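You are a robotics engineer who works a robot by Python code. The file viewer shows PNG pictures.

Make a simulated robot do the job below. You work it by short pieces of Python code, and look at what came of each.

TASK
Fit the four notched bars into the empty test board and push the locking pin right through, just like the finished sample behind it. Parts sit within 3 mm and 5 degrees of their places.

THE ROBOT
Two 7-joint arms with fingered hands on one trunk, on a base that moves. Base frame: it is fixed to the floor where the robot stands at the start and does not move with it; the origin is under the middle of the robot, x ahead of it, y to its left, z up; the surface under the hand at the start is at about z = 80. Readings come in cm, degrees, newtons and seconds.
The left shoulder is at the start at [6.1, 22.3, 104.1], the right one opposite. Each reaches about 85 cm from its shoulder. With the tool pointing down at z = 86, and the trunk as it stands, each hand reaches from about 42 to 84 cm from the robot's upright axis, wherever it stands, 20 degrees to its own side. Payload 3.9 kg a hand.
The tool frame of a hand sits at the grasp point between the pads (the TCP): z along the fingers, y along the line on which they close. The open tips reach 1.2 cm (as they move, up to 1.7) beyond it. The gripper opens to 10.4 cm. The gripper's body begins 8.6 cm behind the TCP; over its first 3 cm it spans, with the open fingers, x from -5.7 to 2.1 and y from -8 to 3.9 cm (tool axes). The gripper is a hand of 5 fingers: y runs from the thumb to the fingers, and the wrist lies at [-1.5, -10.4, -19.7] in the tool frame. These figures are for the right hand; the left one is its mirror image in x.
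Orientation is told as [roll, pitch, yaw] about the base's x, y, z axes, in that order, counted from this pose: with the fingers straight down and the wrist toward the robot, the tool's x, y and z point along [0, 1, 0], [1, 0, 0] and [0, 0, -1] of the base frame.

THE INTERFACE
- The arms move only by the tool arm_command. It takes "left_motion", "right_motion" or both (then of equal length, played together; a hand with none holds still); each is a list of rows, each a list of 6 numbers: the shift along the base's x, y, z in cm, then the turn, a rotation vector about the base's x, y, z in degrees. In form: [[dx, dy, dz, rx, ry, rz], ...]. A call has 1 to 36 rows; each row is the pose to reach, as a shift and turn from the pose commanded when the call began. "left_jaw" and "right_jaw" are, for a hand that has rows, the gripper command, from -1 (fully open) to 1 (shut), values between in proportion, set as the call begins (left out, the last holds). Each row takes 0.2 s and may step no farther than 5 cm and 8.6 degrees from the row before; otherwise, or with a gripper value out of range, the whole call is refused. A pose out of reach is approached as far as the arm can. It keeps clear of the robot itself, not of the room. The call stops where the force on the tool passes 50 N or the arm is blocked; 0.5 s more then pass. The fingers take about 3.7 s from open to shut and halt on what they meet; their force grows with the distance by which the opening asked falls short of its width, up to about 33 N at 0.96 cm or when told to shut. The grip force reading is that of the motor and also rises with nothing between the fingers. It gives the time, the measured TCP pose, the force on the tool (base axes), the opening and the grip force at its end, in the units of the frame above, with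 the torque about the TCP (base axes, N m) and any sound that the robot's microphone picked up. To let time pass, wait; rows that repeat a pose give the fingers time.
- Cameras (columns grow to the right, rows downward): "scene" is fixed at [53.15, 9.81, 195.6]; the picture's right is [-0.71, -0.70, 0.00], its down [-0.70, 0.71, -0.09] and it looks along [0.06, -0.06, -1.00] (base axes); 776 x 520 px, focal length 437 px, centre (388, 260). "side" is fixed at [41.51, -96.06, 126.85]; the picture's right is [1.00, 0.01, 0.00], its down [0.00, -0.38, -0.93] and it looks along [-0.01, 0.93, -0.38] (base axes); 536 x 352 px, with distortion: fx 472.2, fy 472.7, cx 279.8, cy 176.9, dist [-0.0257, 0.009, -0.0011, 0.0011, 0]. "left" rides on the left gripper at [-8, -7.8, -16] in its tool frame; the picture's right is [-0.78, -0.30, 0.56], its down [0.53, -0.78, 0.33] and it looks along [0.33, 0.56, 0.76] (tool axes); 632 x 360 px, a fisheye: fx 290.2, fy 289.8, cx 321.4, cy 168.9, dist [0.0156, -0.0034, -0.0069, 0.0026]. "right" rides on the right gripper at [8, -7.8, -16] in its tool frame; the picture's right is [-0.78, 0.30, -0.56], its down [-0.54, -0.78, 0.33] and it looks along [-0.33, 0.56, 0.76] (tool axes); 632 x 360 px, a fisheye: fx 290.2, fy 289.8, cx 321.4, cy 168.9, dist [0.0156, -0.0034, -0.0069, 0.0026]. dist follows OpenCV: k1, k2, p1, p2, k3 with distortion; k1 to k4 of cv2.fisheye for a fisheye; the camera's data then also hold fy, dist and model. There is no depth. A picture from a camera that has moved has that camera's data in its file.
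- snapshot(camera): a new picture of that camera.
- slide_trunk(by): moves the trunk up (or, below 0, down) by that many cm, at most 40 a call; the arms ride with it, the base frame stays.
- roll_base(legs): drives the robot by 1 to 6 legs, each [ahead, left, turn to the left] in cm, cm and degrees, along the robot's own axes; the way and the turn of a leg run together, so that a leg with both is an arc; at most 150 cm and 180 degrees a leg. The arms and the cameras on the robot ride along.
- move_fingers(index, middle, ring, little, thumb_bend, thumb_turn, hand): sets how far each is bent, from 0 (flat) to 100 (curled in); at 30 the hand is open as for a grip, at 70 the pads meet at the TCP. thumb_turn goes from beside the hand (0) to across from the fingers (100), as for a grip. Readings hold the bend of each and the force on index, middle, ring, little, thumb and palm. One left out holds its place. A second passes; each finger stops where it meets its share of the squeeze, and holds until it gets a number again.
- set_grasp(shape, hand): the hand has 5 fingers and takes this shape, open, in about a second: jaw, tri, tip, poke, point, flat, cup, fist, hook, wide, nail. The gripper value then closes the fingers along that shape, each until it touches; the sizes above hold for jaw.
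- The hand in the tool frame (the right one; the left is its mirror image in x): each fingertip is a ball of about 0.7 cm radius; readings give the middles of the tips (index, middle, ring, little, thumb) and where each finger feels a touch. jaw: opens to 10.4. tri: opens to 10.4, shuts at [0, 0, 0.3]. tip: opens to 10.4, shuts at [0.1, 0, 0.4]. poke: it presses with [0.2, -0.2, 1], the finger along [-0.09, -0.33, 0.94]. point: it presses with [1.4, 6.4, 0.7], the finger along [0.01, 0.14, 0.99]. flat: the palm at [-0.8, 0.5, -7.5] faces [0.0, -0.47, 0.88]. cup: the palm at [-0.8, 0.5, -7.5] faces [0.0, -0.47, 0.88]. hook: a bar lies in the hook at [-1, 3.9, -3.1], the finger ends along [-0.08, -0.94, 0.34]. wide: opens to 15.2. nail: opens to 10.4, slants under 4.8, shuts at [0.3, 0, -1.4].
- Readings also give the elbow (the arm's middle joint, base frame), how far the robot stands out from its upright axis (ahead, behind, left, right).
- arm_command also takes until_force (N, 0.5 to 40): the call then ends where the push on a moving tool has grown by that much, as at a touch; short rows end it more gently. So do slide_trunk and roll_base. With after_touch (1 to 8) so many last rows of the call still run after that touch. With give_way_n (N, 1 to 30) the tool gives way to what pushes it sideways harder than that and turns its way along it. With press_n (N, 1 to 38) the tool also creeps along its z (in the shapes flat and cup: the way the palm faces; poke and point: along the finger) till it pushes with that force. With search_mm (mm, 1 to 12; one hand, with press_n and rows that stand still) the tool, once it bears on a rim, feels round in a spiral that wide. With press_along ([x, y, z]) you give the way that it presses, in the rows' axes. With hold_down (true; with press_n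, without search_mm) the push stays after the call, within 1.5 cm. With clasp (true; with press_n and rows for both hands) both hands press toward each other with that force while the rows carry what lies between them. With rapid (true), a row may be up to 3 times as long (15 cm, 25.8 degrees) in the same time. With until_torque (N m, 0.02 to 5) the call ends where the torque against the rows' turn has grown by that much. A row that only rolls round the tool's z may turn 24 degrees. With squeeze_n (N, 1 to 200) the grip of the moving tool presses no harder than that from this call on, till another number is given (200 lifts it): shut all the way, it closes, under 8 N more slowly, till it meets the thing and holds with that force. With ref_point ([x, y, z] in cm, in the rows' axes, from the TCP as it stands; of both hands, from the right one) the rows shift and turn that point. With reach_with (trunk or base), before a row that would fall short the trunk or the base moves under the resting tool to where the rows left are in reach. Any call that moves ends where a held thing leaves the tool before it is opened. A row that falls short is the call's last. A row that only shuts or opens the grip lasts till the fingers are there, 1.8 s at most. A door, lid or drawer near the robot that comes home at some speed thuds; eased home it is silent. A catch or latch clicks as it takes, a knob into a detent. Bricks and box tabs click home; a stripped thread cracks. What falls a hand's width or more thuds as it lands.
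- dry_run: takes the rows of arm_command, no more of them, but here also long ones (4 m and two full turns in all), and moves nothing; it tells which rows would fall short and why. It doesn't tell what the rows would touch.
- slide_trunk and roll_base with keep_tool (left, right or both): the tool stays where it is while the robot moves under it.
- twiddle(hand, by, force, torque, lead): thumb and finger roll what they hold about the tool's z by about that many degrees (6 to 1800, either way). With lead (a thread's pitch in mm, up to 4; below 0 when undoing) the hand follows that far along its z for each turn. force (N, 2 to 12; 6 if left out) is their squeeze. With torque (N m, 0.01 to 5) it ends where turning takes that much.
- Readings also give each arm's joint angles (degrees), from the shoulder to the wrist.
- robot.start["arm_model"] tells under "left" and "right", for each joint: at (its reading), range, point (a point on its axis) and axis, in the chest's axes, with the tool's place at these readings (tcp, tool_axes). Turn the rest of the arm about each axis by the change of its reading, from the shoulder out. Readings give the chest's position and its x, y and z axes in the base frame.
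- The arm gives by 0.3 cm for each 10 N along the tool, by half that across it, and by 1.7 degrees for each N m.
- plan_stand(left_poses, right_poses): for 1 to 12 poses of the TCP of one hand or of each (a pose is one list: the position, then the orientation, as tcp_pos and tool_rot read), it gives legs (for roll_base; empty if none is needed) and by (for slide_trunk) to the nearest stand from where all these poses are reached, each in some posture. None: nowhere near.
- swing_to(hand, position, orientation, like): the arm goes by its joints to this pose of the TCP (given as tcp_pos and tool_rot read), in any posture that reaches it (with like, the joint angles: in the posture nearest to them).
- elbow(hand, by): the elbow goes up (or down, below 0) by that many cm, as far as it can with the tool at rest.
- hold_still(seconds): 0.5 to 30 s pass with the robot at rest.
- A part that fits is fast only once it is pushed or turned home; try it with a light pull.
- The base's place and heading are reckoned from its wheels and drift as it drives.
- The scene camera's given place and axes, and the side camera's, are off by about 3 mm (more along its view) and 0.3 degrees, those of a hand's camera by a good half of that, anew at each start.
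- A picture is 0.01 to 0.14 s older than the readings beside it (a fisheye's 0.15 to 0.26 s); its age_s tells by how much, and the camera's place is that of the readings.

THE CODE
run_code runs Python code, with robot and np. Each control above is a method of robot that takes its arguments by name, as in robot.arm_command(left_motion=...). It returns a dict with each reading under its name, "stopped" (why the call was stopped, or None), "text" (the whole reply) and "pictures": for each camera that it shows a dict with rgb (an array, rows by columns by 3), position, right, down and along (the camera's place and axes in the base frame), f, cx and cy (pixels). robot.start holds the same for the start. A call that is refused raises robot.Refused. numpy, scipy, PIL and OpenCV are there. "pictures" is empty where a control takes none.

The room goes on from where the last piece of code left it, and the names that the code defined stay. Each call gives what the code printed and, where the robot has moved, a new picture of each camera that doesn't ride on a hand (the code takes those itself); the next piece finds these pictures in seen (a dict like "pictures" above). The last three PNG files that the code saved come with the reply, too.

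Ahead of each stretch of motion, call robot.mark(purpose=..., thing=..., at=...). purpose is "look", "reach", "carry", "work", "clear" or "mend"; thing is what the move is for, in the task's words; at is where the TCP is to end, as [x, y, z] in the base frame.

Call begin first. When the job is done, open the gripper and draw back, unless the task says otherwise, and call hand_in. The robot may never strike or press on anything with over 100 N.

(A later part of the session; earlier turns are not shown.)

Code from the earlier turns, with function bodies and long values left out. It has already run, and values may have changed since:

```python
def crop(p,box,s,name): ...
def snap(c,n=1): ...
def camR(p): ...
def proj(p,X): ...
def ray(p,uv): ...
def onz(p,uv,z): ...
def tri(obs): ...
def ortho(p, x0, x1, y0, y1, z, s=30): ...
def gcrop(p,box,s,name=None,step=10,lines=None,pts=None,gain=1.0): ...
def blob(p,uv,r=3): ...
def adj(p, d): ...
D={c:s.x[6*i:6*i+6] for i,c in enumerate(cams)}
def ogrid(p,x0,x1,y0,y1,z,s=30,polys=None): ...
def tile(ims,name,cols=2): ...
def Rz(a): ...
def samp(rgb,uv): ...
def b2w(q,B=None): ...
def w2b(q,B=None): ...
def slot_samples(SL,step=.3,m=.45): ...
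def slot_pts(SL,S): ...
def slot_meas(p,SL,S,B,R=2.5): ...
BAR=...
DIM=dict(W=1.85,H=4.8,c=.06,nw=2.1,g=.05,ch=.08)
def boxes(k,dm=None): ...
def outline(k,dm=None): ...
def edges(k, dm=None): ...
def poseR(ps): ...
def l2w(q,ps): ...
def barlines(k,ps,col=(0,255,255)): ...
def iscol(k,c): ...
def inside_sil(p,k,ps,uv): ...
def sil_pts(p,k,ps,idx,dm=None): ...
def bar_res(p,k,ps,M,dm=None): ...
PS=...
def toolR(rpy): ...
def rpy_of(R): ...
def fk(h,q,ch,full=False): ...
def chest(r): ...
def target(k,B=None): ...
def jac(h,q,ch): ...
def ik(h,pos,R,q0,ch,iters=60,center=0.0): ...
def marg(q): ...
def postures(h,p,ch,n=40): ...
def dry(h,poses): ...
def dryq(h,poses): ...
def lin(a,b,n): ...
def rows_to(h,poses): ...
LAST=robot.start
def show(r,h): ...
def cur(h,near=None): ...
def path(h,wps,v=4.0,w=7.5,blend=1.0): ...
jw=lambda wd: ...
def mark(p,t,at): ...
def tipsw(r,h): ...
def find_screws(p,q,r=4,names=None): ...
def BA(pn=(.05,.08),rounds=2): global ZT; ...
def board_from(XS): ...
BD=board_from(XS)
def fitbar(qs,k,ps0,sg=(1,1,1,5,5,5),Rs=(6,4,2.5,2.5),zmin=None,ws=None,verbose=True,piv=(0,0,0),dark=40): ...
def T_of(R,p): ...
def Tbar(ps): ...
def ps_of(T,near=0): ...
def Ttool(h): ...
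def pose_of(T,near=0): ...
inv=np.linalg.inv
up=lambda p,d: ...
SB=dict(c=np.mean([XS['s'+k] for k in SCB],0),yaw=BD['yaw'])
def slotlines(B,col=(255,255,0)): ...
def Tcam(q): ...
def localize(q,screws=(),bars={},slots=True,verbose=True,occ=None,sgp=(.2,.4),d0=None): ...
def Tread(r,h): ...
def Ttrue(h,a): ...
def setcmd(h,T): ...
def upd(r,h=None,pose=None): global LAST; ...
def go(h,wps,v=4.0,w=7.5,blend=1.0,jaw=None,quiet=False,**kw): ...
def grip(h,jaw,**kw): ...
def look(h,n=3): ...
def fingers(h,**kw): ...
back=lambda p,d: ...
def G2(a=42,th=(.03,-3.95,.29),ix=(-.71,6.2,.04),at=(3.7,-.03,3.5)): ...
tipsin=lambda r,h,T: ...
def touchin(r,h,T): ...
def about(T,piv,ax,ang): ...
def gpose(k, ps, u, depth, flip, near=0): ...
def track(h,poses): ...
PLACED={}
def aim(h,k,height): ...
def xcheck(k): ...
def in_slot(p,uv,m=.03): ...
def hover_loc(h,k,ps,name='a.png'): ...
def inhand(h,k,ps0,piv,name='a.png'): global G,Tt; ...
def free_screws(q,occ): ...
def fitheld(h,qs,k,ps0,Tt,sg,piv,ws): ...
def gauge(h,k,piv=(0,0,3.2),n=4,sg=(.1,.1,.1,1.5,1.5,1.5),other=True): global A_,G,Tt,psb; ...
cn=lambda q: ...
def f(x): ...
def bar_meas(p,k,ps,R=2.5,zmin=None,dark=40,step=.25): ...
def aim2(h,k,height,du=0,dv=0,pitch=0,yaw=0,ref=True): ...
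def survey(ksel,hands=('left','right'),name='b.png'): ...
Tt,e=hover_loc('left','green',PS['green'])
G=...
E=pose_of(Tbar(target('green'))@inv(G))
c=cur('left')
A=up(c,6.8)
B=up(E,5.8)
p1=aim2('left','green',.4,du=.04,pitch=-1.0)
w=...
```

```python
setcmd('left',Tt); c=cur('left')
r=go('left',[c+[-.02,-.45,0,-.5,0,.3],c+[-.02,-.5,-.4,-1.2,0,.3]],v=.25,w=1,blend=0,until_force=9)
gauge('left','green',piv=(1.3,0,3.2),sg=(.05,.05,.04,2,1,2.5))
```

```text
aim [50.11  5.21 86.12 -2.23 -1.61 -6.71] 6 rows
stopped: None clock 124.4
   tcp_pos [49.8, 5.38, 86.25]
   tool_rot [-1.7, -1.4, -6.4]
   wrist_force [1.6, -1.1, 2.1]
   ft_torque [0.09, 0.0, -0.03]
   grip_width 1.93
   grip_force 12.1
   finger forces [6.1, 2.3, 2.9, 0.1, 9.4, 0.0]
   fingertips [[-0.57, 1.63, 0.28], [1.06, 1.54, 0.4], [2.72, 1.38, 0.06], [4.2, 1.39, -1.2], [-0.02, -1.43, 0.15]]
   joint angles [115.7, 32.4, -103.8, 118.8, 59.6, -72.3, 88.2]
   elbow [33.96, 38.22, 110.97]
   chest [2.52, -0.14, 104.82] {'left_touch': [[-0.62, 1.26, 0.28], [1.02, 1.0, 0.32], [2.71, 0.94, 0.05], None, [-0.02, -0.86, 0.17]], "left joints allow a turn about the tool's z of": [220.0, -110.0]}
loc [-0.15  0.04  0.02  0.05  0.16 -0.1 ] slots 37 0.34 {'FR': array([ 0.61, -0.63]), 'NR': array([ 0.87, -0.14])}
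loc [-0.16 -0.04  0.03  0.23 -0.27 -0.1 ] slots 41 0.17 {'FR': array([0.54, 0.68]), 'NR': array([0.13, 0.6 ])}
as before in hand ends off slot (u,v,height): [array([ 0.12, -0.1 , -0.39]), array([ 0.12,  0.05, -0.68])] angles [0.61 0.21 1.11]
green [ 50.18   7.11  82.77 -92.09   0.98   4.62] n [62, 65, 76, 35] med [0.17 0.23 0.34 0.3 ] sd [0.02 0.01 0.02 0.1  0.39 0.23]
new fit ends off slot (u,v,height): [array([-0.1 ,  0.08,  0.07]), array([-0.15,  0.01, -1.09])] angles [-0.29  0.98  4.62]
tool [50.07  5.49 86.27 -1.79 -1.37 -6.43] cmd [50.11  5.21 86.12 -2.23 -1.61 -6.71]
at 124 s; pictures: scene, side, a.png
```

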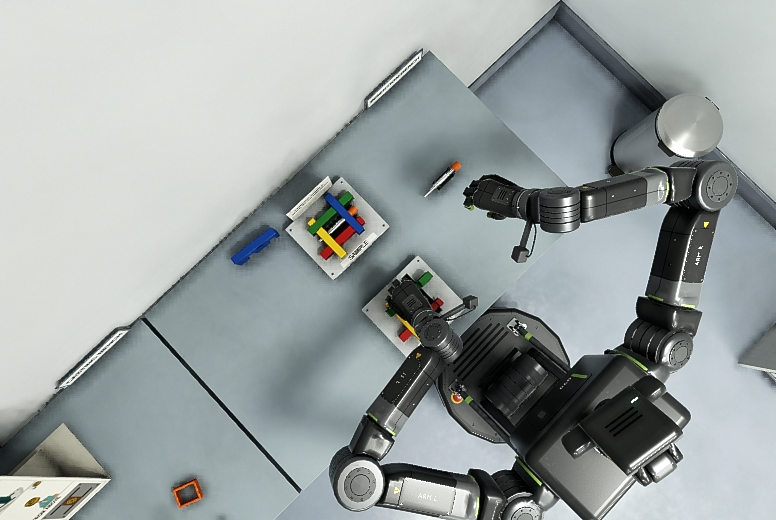

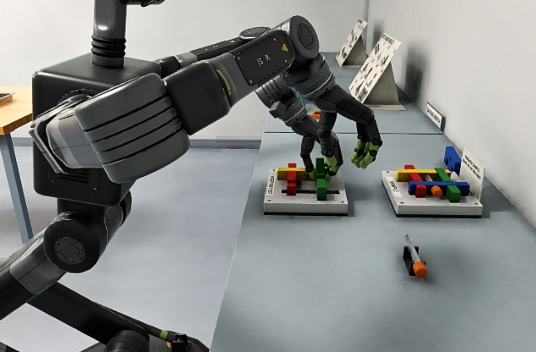

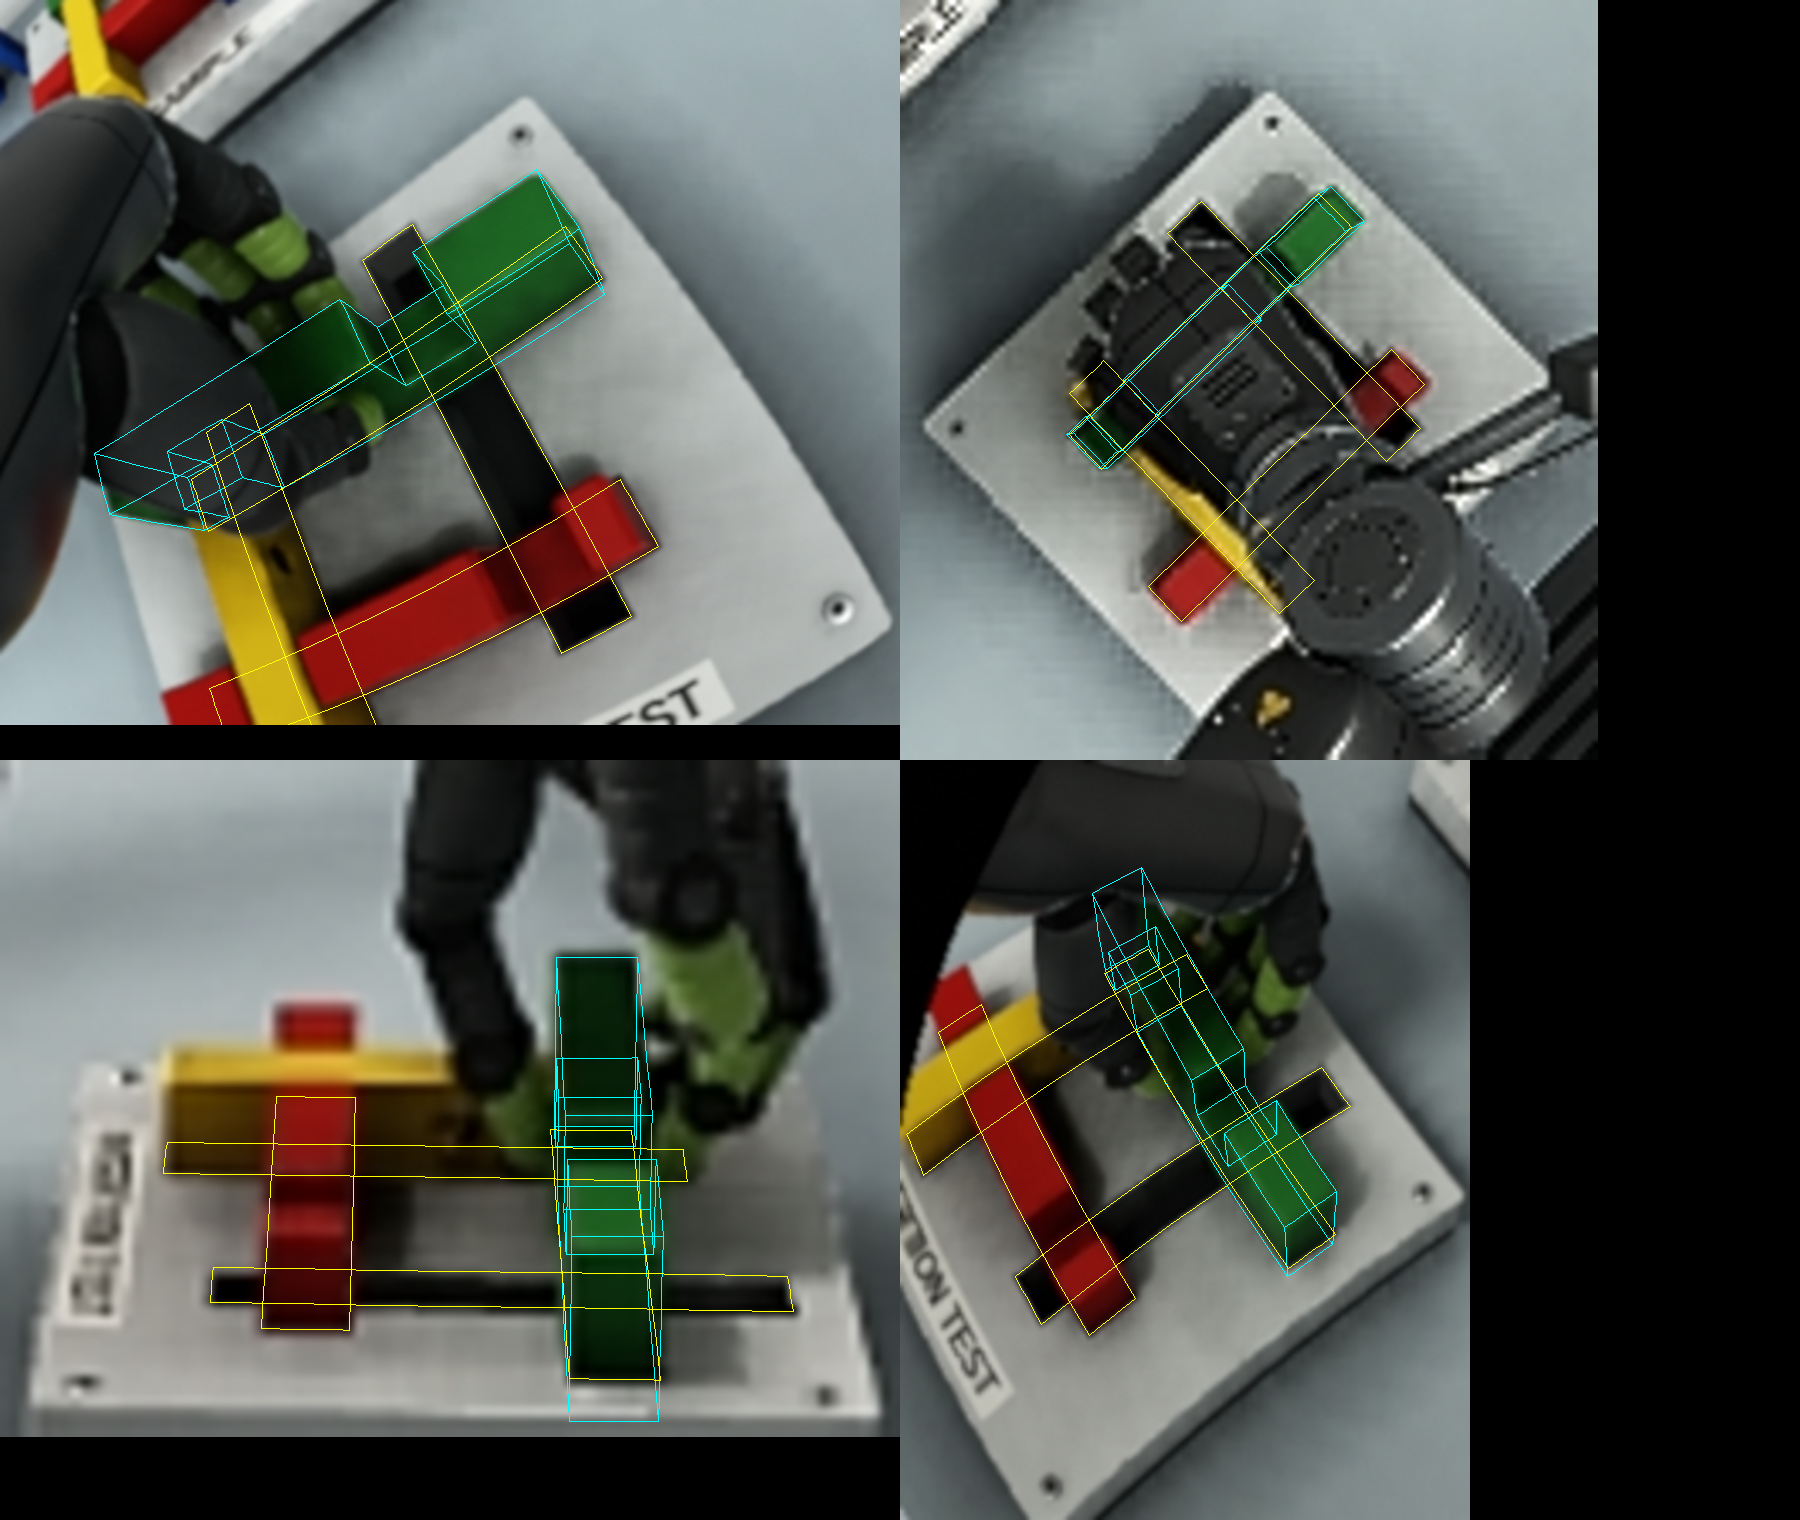

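```python
c=cur('left')
r=go('left',[c+[.1,-.4,.1,-1.5,0,-.2]],v=.25,w=1,blend=0)
gauge('left','green',piv=(1.3,0,3.2),sg=(.05,.05,.04,2,1,2.5))
```

```text
aim [50.21  4.81 86.22 -3.73 -1.61 -6.91] 4 rows
stopped: None clock 125.6
   tcp_pos [49.96, 5.17, 86.18]
   tool_rot [-3.1, -1.4, -6.3]
   wrist_force [-0.8, 3.2, -0.3]
   ft_torque [0.05, -0.02, 0.03]
   grip_width 1.88
   grip_force 12.1
   finger forces [5.5, 1.8, 2.1, 0.0, 10.0, 0.0]
   fingertips [[-0.5, 1.65, 0.35], [1.06, 1.54, 0.4], [2.84, 1.46, 0.05], [4.2, 1.39, -1.2], [0.14, -1.52, 0.23]]
   joint angles [115.0, 32.8, -103.4, 118.7, 59.3, -71.3, 88.4]
   elbow [33.54, 38.3, 110.77]
   chest [2.39, 0.01, 104.83] {'left_touch': [[-0.61, 1.06, 0.29], [1.01, 0.93, 0.47], [2.76, 0.93, 0.05], None, [0.1, -0.87, 0.22]], "left joints allow a turn about the tool's z of": [220.0, -110.0]}
loc [-0.16  0.13  0.02  0.06  0.21 -0.15] slots 37 0.41 {'FR': array([ 0.25, -0.42]), 'NR': array([ 1.03, -0.1 ])}
loc [-0.11 -0.08  0.06  0.13 -0.26  0.04] slots 39 0.18 {'FR': array([0.55, 0.37]), 'NR': array([0.42, 0.83])}
as before in hand ends off slot (u,v,height): [array([ 0.18,  0.17, -0.26]), array([ 0.15,  0.05, -1.06])] angles [-0.45  0.92  3.14]
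green [ 50.28   7.02  82.61 -92.45   1.75   4.06] n [61, 59, 81, 39] med [0.12 0.14 0.25 0.28] sd [0.02 0.01 0.03 0.09 0.38 0.24]
new fit ends off slot (u,v,height): [array([-0.01,  0.22, -0.15]), array([-0.05,  0.05, -1.17])] angles [-0.65  1.75  4.06]
tool [50.13  5.3  86.13 -3.28 -1.42 -6.56] cmd [50.21  4.81 86.22 -3.73 -1.61 -6.91]
at 126 s; pictures: scene, side, a.png
```

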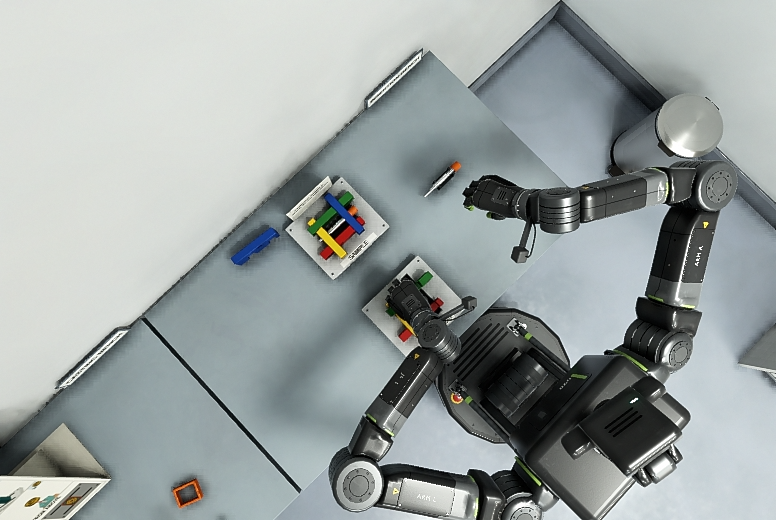

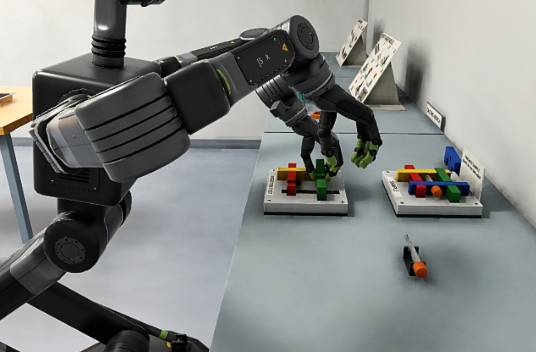

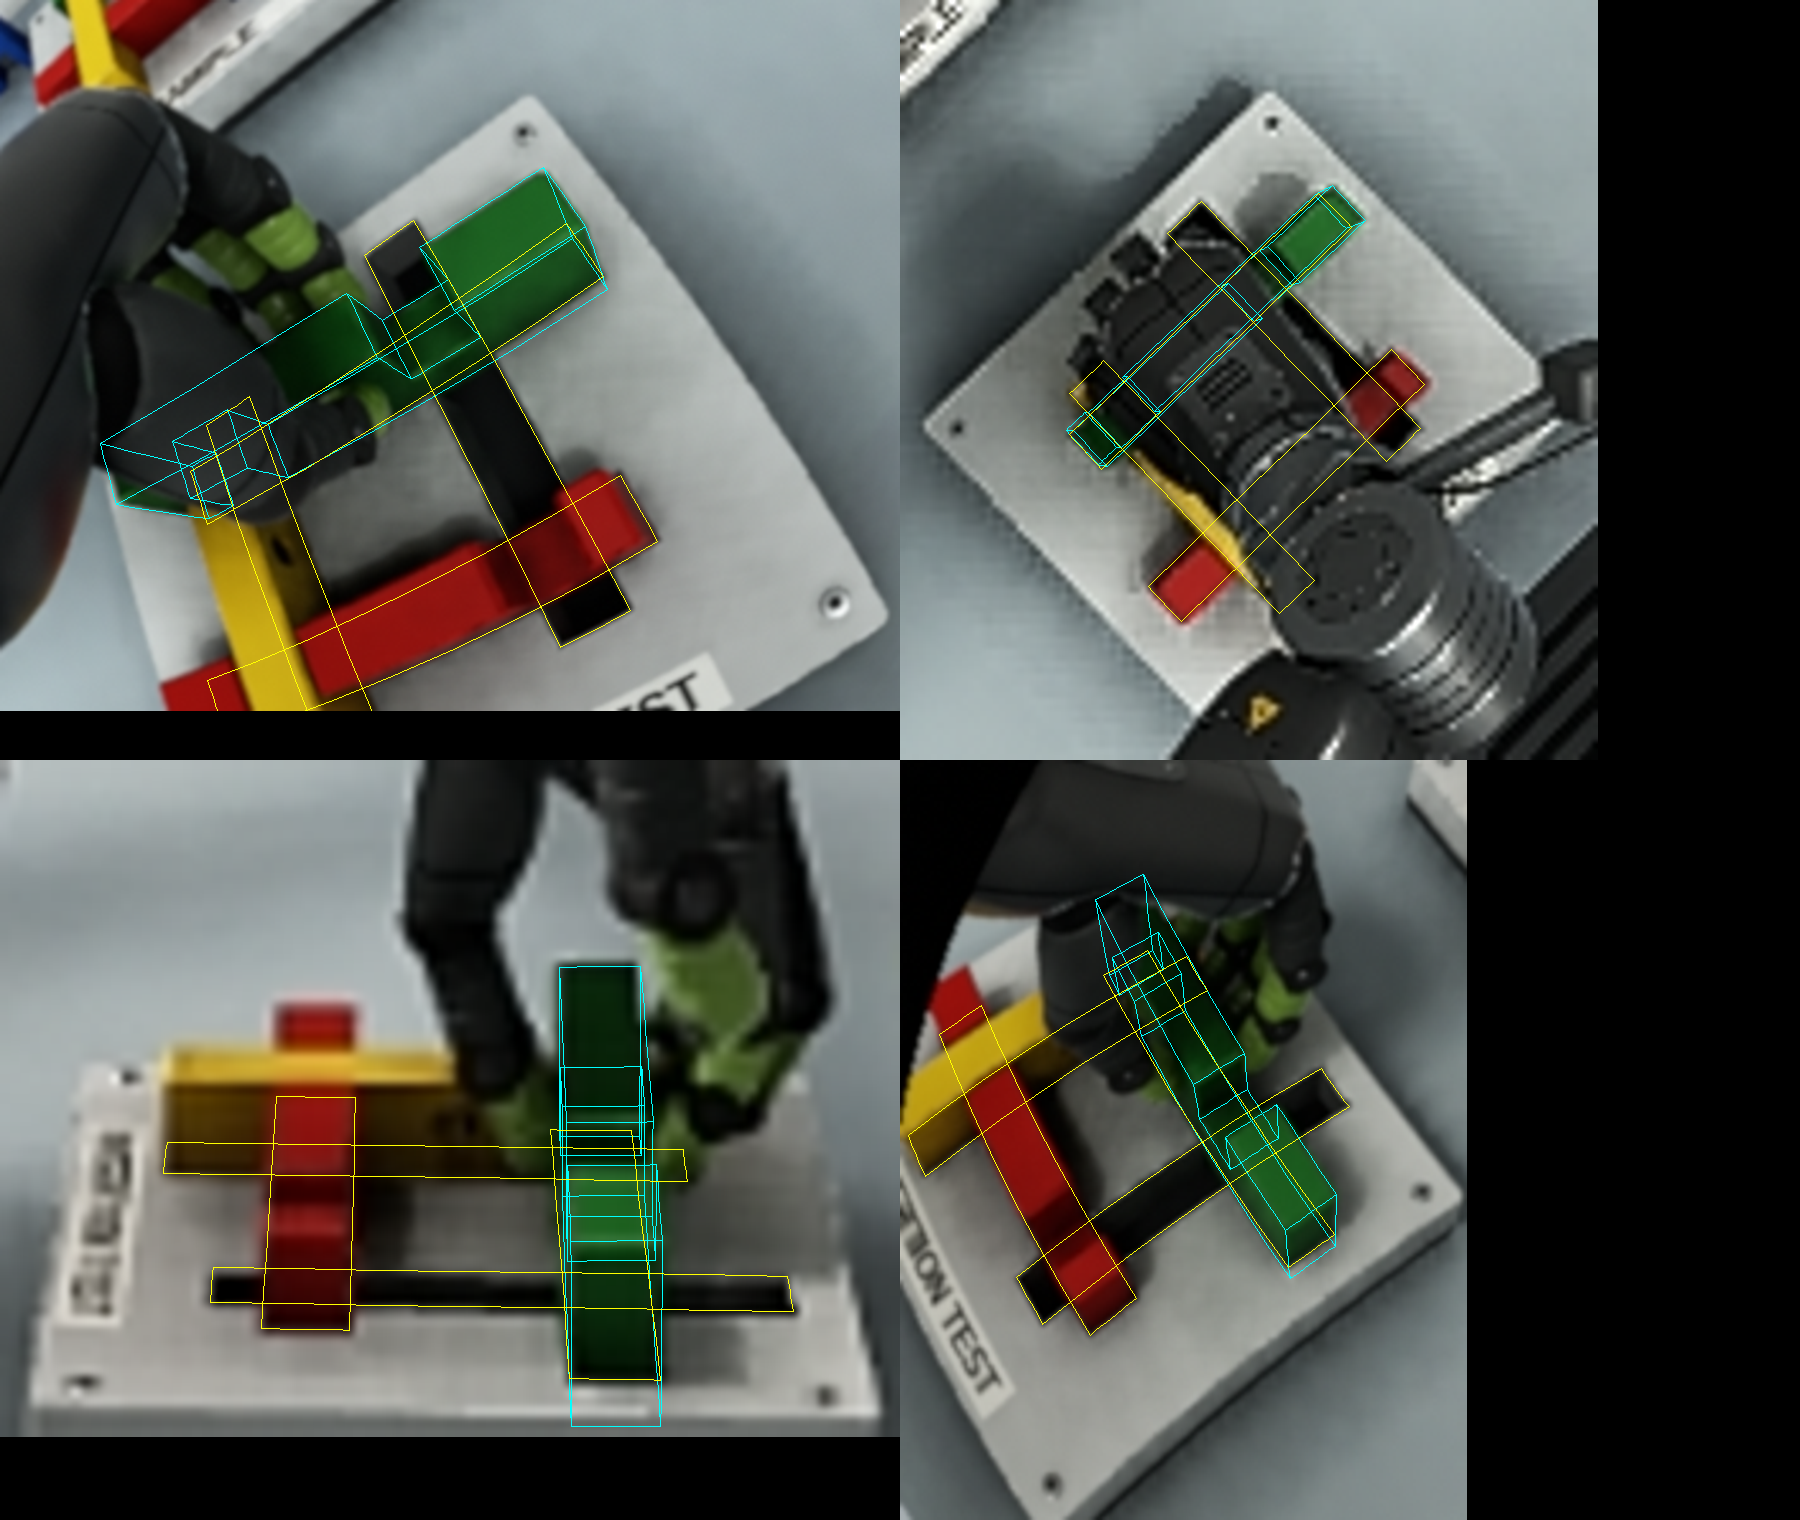

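```python
c=cur('left')
r=go('left',[c+[-.06,.08,-.4,0,0,.3],c+[-.06,.45,-.8,0,0,.3],c+[-.06,.55,-1.25,0,0,.3]],v=.3,w=1,blend=0,until_force=7)
gauge('left','green',piv=(1.3,0,3.2),sg=(.05,.05,.04,2,1,2.5))
```

```text
aim [50.15  5.36 84.97 -3.73 -1.61 -6.61] 7 rows
stopped: None clock 127.3
   tcp_pos [49.99, 5.46, 85.0]
   tool_rot [-3.2, -1.5, -6.7]
   wrist_force [0.0, -2.4, 0.7]
   ft_torque [0.07, 0.0, -0.09]
   grip_width 1.81
   grip_force 12.2
   finger forces [6.1, 1.9, 1.8, 1.7, 9.6, 0.0]
   fingertips [[-0.63, 1.56, 0.28], [1.16, 1.51, 0.38], [2.74, 1.49, 0.05], [4.09, 1.43, -1.19], [-0.03, -1.45, 0.22]]
   joint angles [113.6, 33.6, -104.2, 119.2, 57.2, -70.5, 88.7]
   elbow [34.18, 38.35, 110.33]
   chest [2.33, -0.11, 104.73] {'left_touch': [[-0.58, 1.12, 0.25], [0.99, 0.95, 0.4], [2.78, 0.83, 0.14], [4.48, 1.46, -0.73], [0.05, -0.99, 0.25]], "left joints allow a turn about the tool's z of": [220.0, -110.0]}
loc [-0.11  0.02 -0.06  0.08  0.15 -0.45] slots 36 0.26 {'FR': array([ 0.83, -0.7 ]), 'NR': array([1.09, 0.06])}
loc [-0.15 -0.04  0.08  0.13 -0.2  -0.11] slots 39 0.19 {'FR': array([0.76, 0.49]), 'NR': array([0.27, 0.8 ])}
as before in hand ends off slot (u,v,height): [array([-0.22,  0.18, -1.26]), array([-0.25,  0.02, -2.2 ])] angles [-0.64  1.84  3.72]
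green [ 50.27   7.06  81.48 -92.     2.55   2.26] n [53, 43, 53, 33] med [0.14 0.3  0.32 0.23] sd [0.03 0.02 0.02 0.12 0.42 0.25]
new fit ends off slot (u,v,height): [array([-0.07,  0.16, -1.47]), array([-0.08,  0.11, -2.04])] angles [-0.2   2.55  2.26]
tool [50.09  5.52 85.06 -3.6  -1.54 -6.55] cmd [50.15  5.36 84.97 -3.73 -1.61 -6.61]
at 127 s; pictures: scene, side, a.png
```

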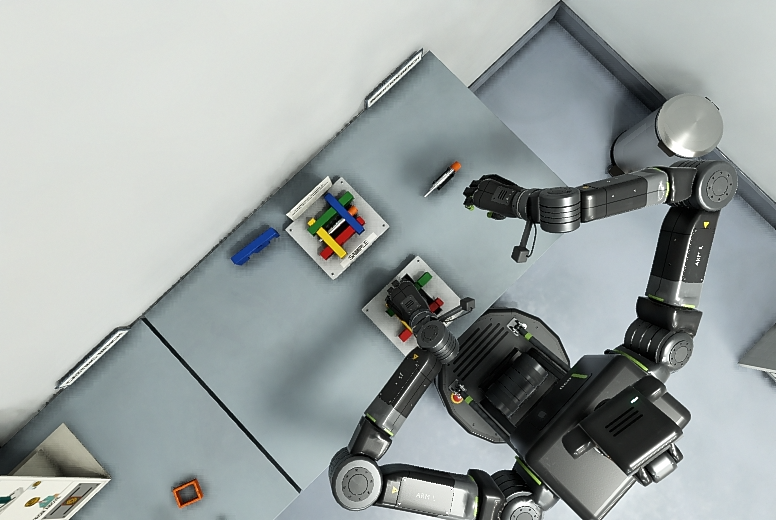

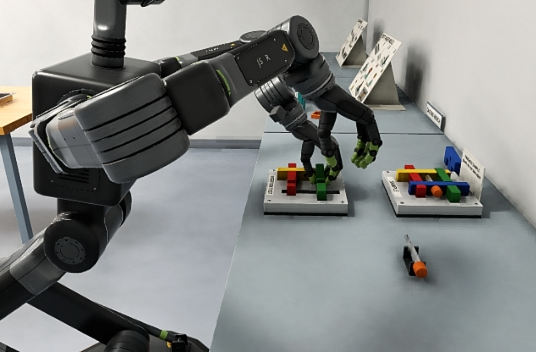

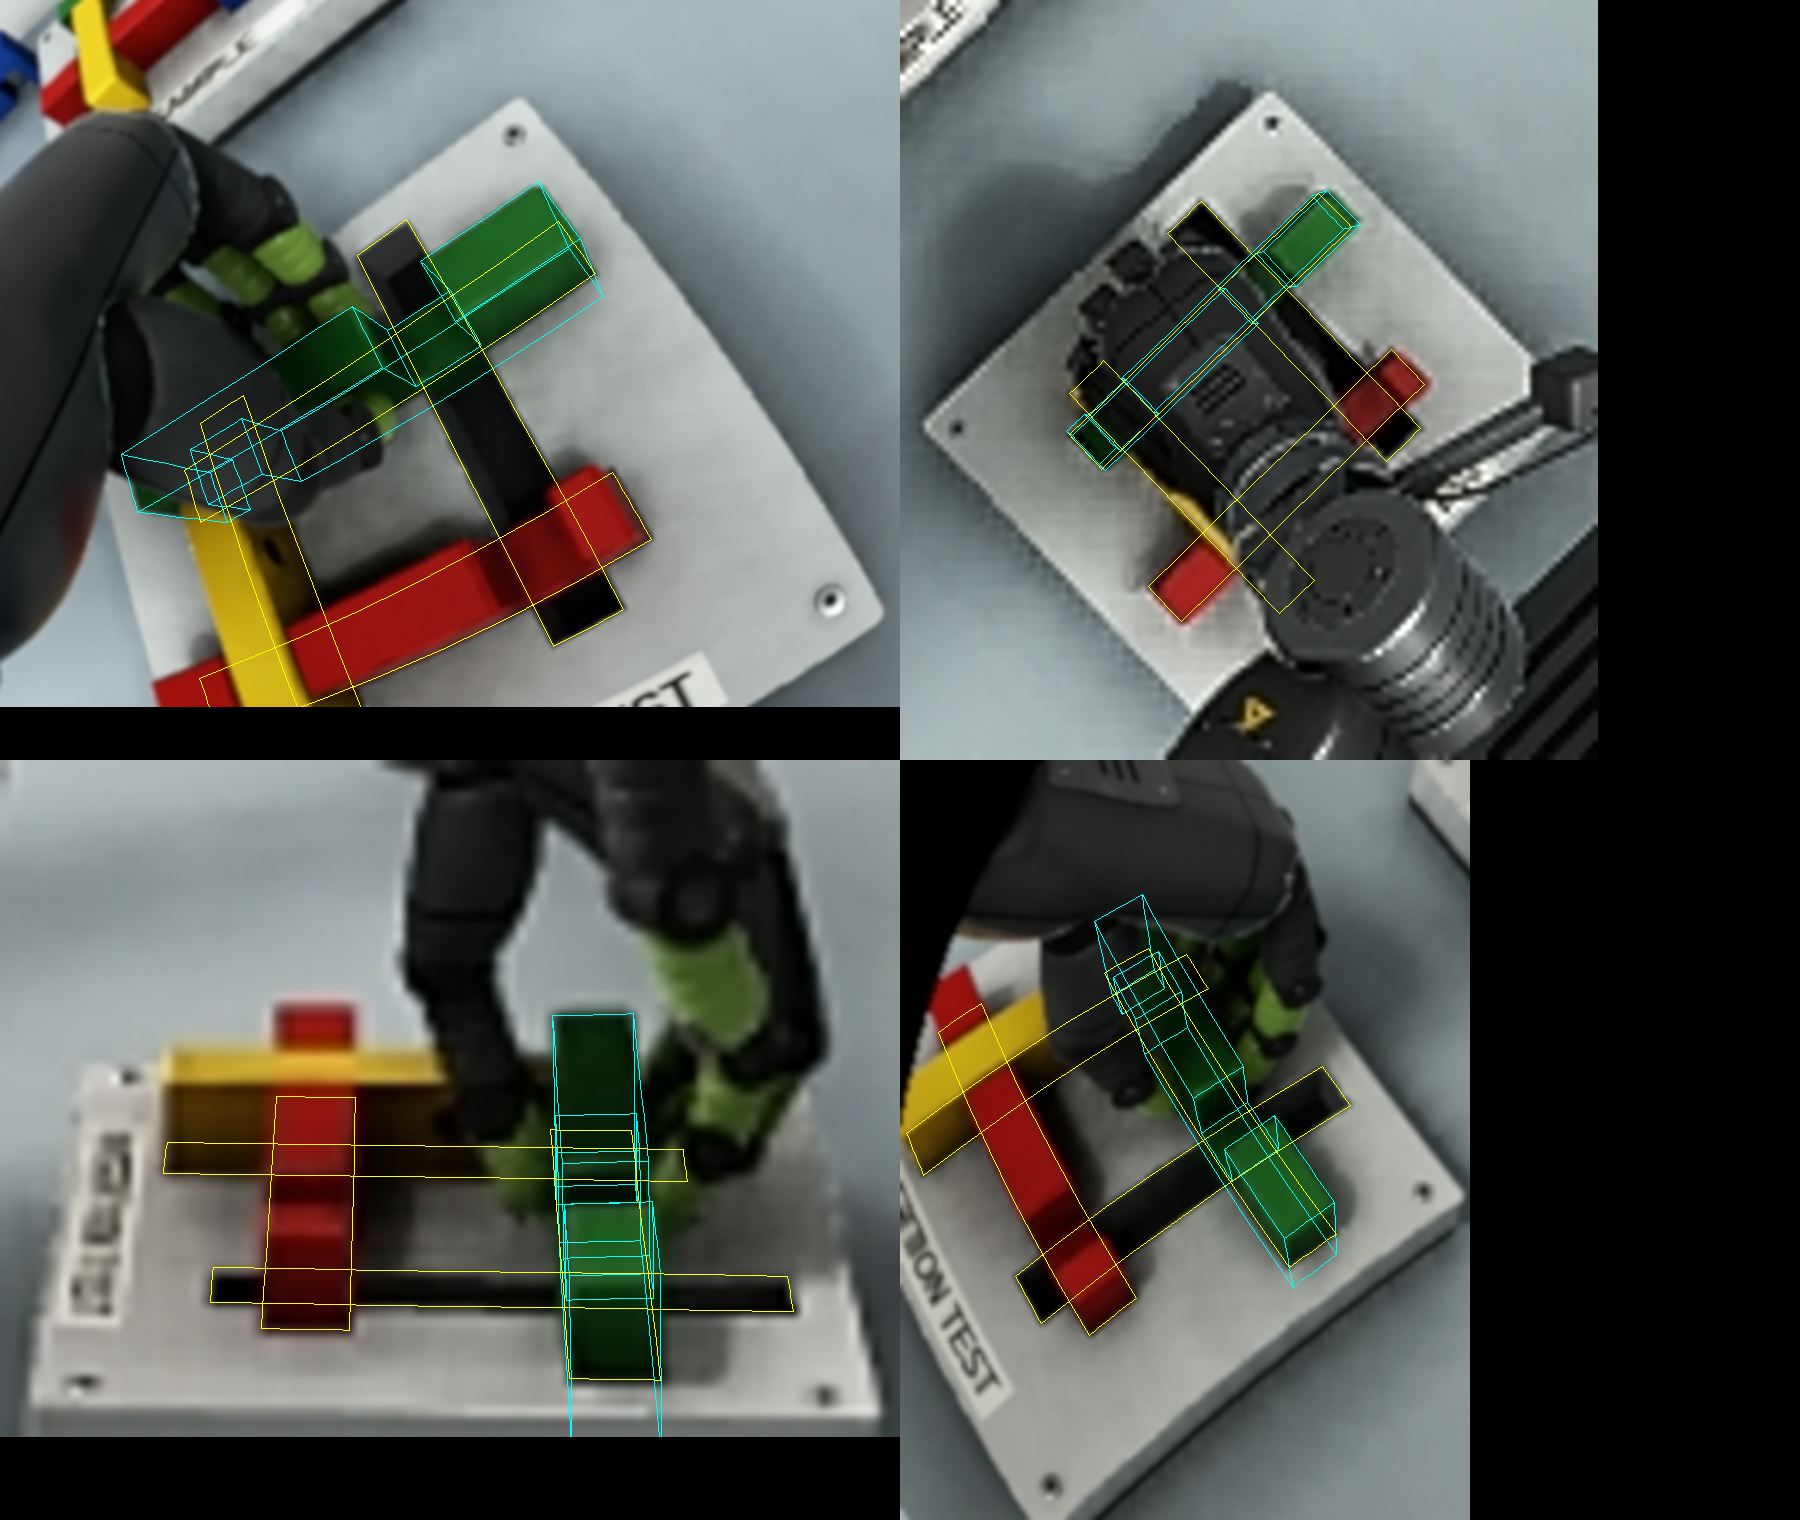

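```python
c=cur('left'); mark('clear','green notched bar',up(c,7))
r=grip('left',jw(3.6))
r=go('left',[up(c,7)],v=3,quiet=True)
PLACED['green']=target('green')
o=survey(['red','yellow','green'])
for dx in (8,10,12,14):
    gp=gpose('blue',PS['blue'],.6,1.0,1); print(gp if dx==8 else '',dx,dryq('left',[up(gp,8)-[dx,0,0,0,0,0],gp-[dx,0,0,0,0,0]]))
```

```text
stopped: None clock 128.9
   tcp_pos [49.92, 5.69, 84.91]
   tool_rot [-3.2, -1.4, -6.6]
   wrist_force [-0.6, 0.1, -0.7]
   ft_torque [-0.01, 0.01, 0.03]
   grip_width 3.69
   grip_force 0.0
   finger forces [0.0, 0.0, 0.0, 0.0, 0.1, 0.0]
   fingertips [[-0.64, 2.57, 0.47], [1.18, 2.45, 0.36], [2.83, 2.58, -0.04], [4.28, 2.76, -1.18], [-0.01, -2.59, 0.34]]
   joint angles [113.5, 33.7, -104.2, 119.2, 57.1, -70.6, 88.9]
   elbow [34.18, 38.35, 110.33]
   chest [2.37, 0.03, 104.77] {'left_mean force': [0.06, -0.71, 0.64], 'right_mean force': [-0.11, -0.06, -0.33], "left joints allow a turn about the tool's z of": [220.0, -110.0]}
loc [-0.02  0.07  0.11 -0.05  0.17 -0.02] slots 44 0.19 {'FR': array([ 0.3 , -0.26]), 'NR': array([0.74, 0.01])}
loc [-0.15 -0.01  0.03 -0.08 -0.16 -0.07] slots 45 0.16 {'FR': array([0.58, 0.43]), 'FL': array([0.27, 0.13]), 'NR': array([0.29, 0.91])}
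red [43.35  7.08 81.33 88.19  0.52  2.02] n [48, 69, 52, 84] rms [0.25 0.15 0.27 0.19] sd [0.03 0.03 0.06 0.08 0.47 0.52]
   ends [array([-0.13,  0.01, -1.63]), array([-0.14,  0.01, -2.13])]
yellow [ 46.81  10.9   81.15 178.24  -0.4   -0.51] n [0, 60, 37, 31] rms [0.   0.19 0.26 0.44] sd [0.02 0.06 0.03 0.26 0.82 0.38]
   ends [array([ 0.06, -0.03, -2.08]), array([ 0.06, -0.02, -1.96])]
green [ 50.09   7.02  81.07 -91.88  -1.13  -0.15] n [48, 49, 54, 53] rms [0.14 0.21 0.23 0.21] sd [0.05 0.02 0.03 0.1  0.73 0.24]
   ends [array([-0.02, -0.03, -2.13]), array([-0.02, -0.05, -2.09])]
[87.25 24.21 83.77  0.    0.   -7.61] 8 every row is in reach
 10 every row is in reach
 12 every row is in reach
 14 every row is in reach
at 130 s; pictures: scene, side, b.png
```

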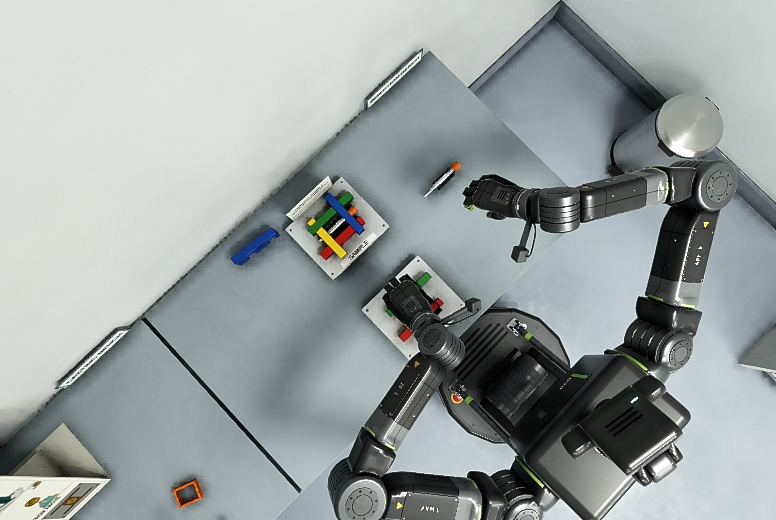

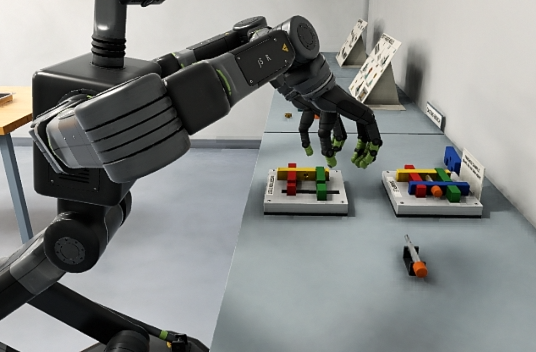

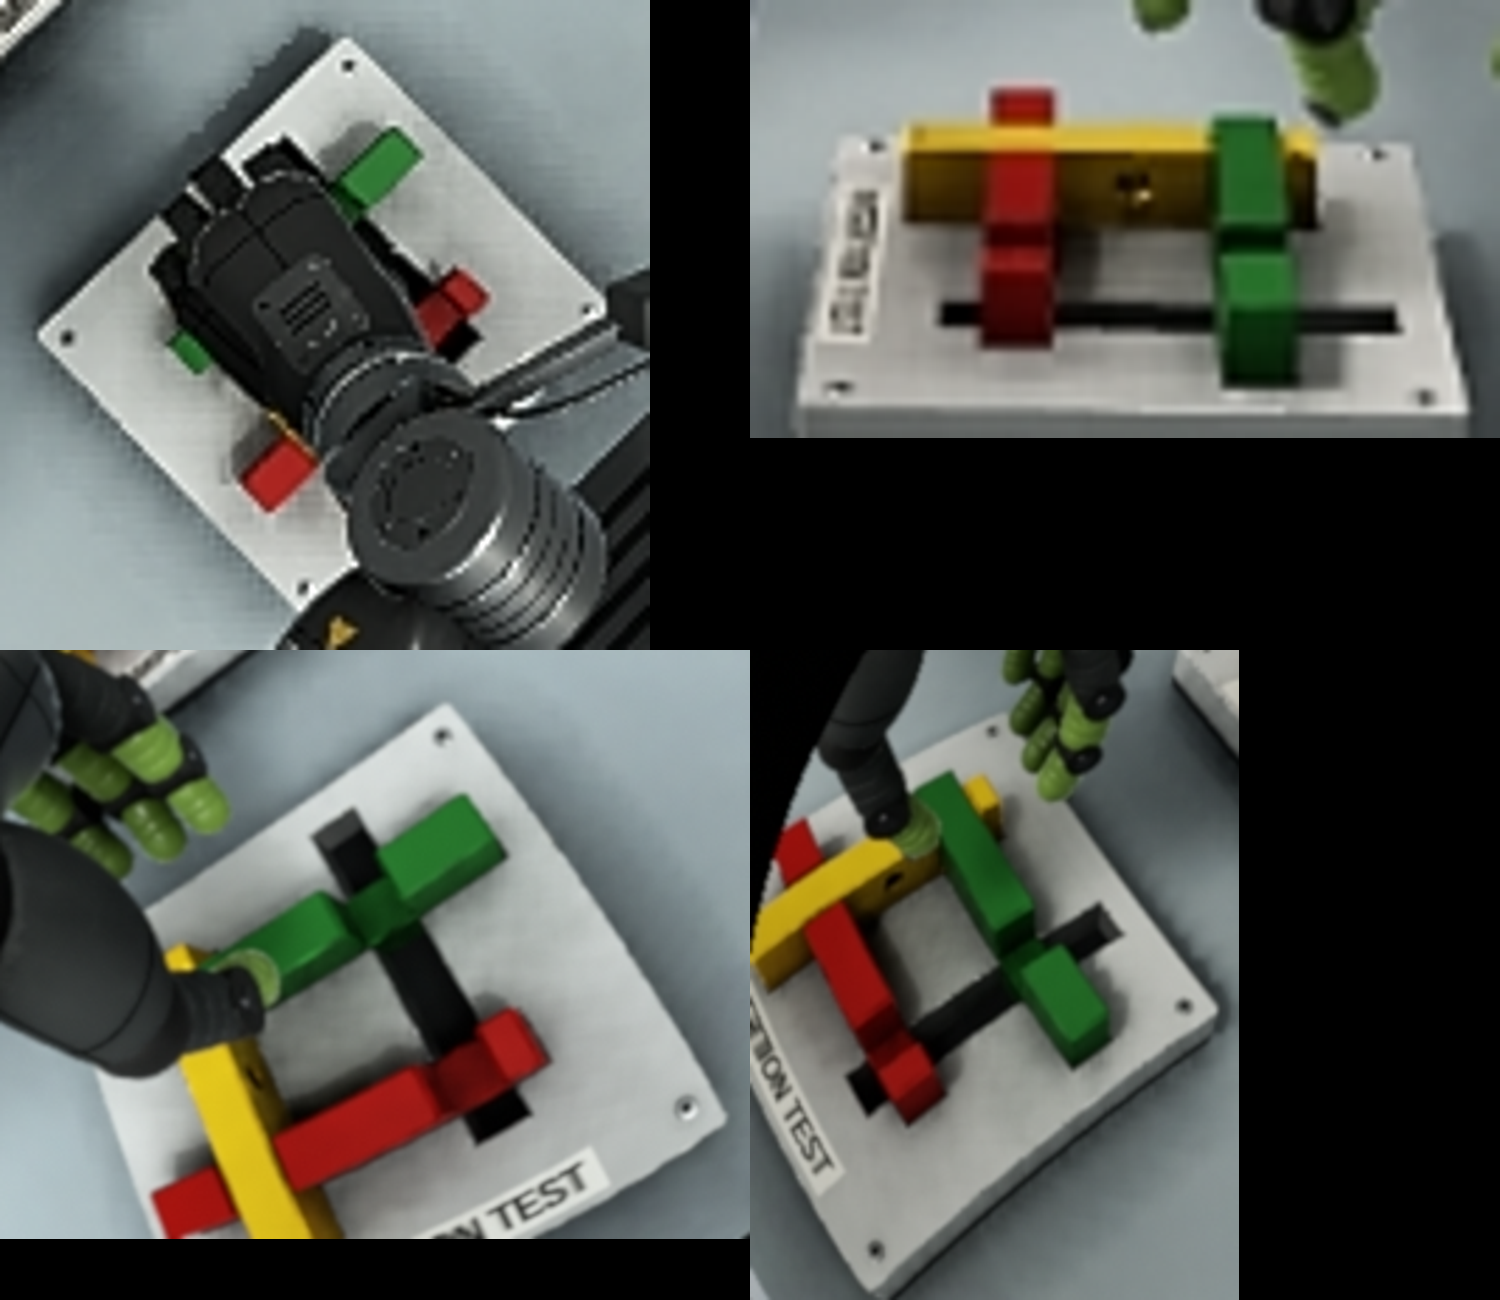

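```python
sc=adj(snap('scene',4),D['scene']); sd=adj(snap('side',4),D['side'])
L=[]
for k in PLACED: L+=barlines(k,target(k))
L+=barlines('blue',PS['blue'])
a=gcrop(sc,(0,0,776,520),1.6,step=0,lines=barlines('blue',PS['blue']))
b=gcrop(sd,(0,0,536,352),2.3,step=0,lines=barlines('blue',PS['blue']))
a.save('a.png') if hasattr(a,'save') else None
b.save('b.png') if hasattr(b,'save') else None
uv=proj(sd,b2w([[0,0,0]]))[0]; print(uv)
c1=gcrop(sd,(int(uv[0]-50),int(uv[1]-35),int(uv[0]+170),int(uv[1]+35)),6,step=0)
c2=gcrop(sd,(int(uv[0]-50),int(uv[1]-35),int(uv[0]+170),int(uv[1]+35)),6,step=0,lines=L)
print(type(c1))
from PIL import Image
im=Image.new('RGB',(1320,840)); im.paste(c1 if hasattr(c1,'save') else Image.fromarray(c1),(0,0)); im.paste(c2 if hasattr(c2,'save') else Image.fromarray(c2),(0,420)); im.save('c.png')
print(BAR,DIM,PS,BD,SB)
print(LAST['text'])
```

```text
[304.94 184.32]
<class 'PIL.Image.Image'>
{'red': {'u': (-6.15, 7.92), 'n': 3.775, 'top': (1, 1), 'o': (-3.25, 0), 'a': 90}, 'green': {'u': (-5.95, 8.54), 'n': 3.775, 'top': (0, 1), 'o': (3.52, 0), 'a': -90}, 'yellow': {'u': (-5.575, 6.965), 'n': 3.385, 'top': (1, 0), 'o': (0.135, 3.775), 'a': 180}, 'blue': {'u': (-5.555, 7.525), 'n': 3.385, 'top': (0, 0), 'o': (0.135, -3.775), 'a': 0}} {'W': 1.95, 'H': 4.55, 'c': np.float64(0.03563395672002582), 'nw': np.float64(2.1731796068429), 'g': np.float64(0.09579464255608497), 'ch': 0.08} {'red': array([ 70.3 ,  29.2 ,  80.22, -99.86,   0.  ,   0.  ]), 'green': array([ 44.7 ,  27.68,  80.22, -27.63,   0.  ,   0.  ]), 'blue': array([87.17, 23.61, 80.22, 82.39,  0.  ,  0.  ]), 'yellow': array([ 41.74, -39.44,  80.21,  19.91,  -0.  ,  -0.  ])} {'c': array([46.61,  7.1 , 83.18]), 'yaw': np.float64(-1.8027089525602857)} {'c': array([75.45,  6.21, 83.18]), 'yaw': np.float64(-1.8027089525602857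)}
clock: 130.3
left_tcp_pos: [49.94, 5.67, 91.99]
left_tool_rot: [-3.2, -1.5, -6.5]
left_wrist_force: [0.2, 0.0, 0.2]
left_ft_torque: [0.02, -0.04, 0.02]
left_grip_width: 3.68
left_grip_force: 0.1
left_shape: jaw
left_bend: [56.0, 56.0, 56.0, 56.0, 55.0, 100.0]
left_finger forces: [0.1, 0.0, 0.0, 0.0, 0.0, 0.0]
left_fingertips: [[-0.64, 2.57, 0.47], [1.18, 2.45, 0.36], [2.83, 2.58, -0.04], [4.2, 2.82, -1.21], [-0.01, -2.59, 0.34]]
left_joint angles: [121.2, 34.3, -99.4, 117.7, 68.5, -73.5, 83.3]
left_elbow: [32.69, 39.15, 113.85]
right_tcp_pos: [52.05, -18.76, 98.95]
right_tool_rot: [-0.7, -0.2, 15.4]
right_wrist_force: [-0.6, -0.6, -1.1]
right_ft_torque: [0.01, 0.0, -0.01]
right_grip_width: 3.04
right_grip_force: 0.0
right_shape: jaw
right_bend: [59.0, 59.0, 58.0, 59.0, 58.0, 100.0]
right_finger forces: [0.0, 0.0, 0.0, 0.0, 0.0, 0.1]
right_fingertips: [[0.57, 2.19, 0.41], [-1.12, 2.23, 0.4], [-2.77, 2.32, 0.03], [-4.16, 2.36, -1.3], [0.01, -2.29, 0.28]]
right_joint angles: [125.8, 53.5, -94.1, 111.9, 83.5, -73.0, 45.7]
right_elbow: [25.09, -47.58, 112.93]
left joints allow a turn about the tool's z of: [220.0, -140.0]
trunk travel left (down, up): [-16.6, 22.5]
robot x, y, heading: [0.25, 0.14, -0.0]
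stands out: [58.2, 42.6, 45.7, 54.3]
chest position: [2.39, 0.02, 104.78]
chest axes: [[0.9833, 0.0001, -0.1818], [0.0, 1.0, 0.0006], [0.1818, -0.0006, 0.9833]]
at 130 s; pictures: a.png, b.png, c.png
```

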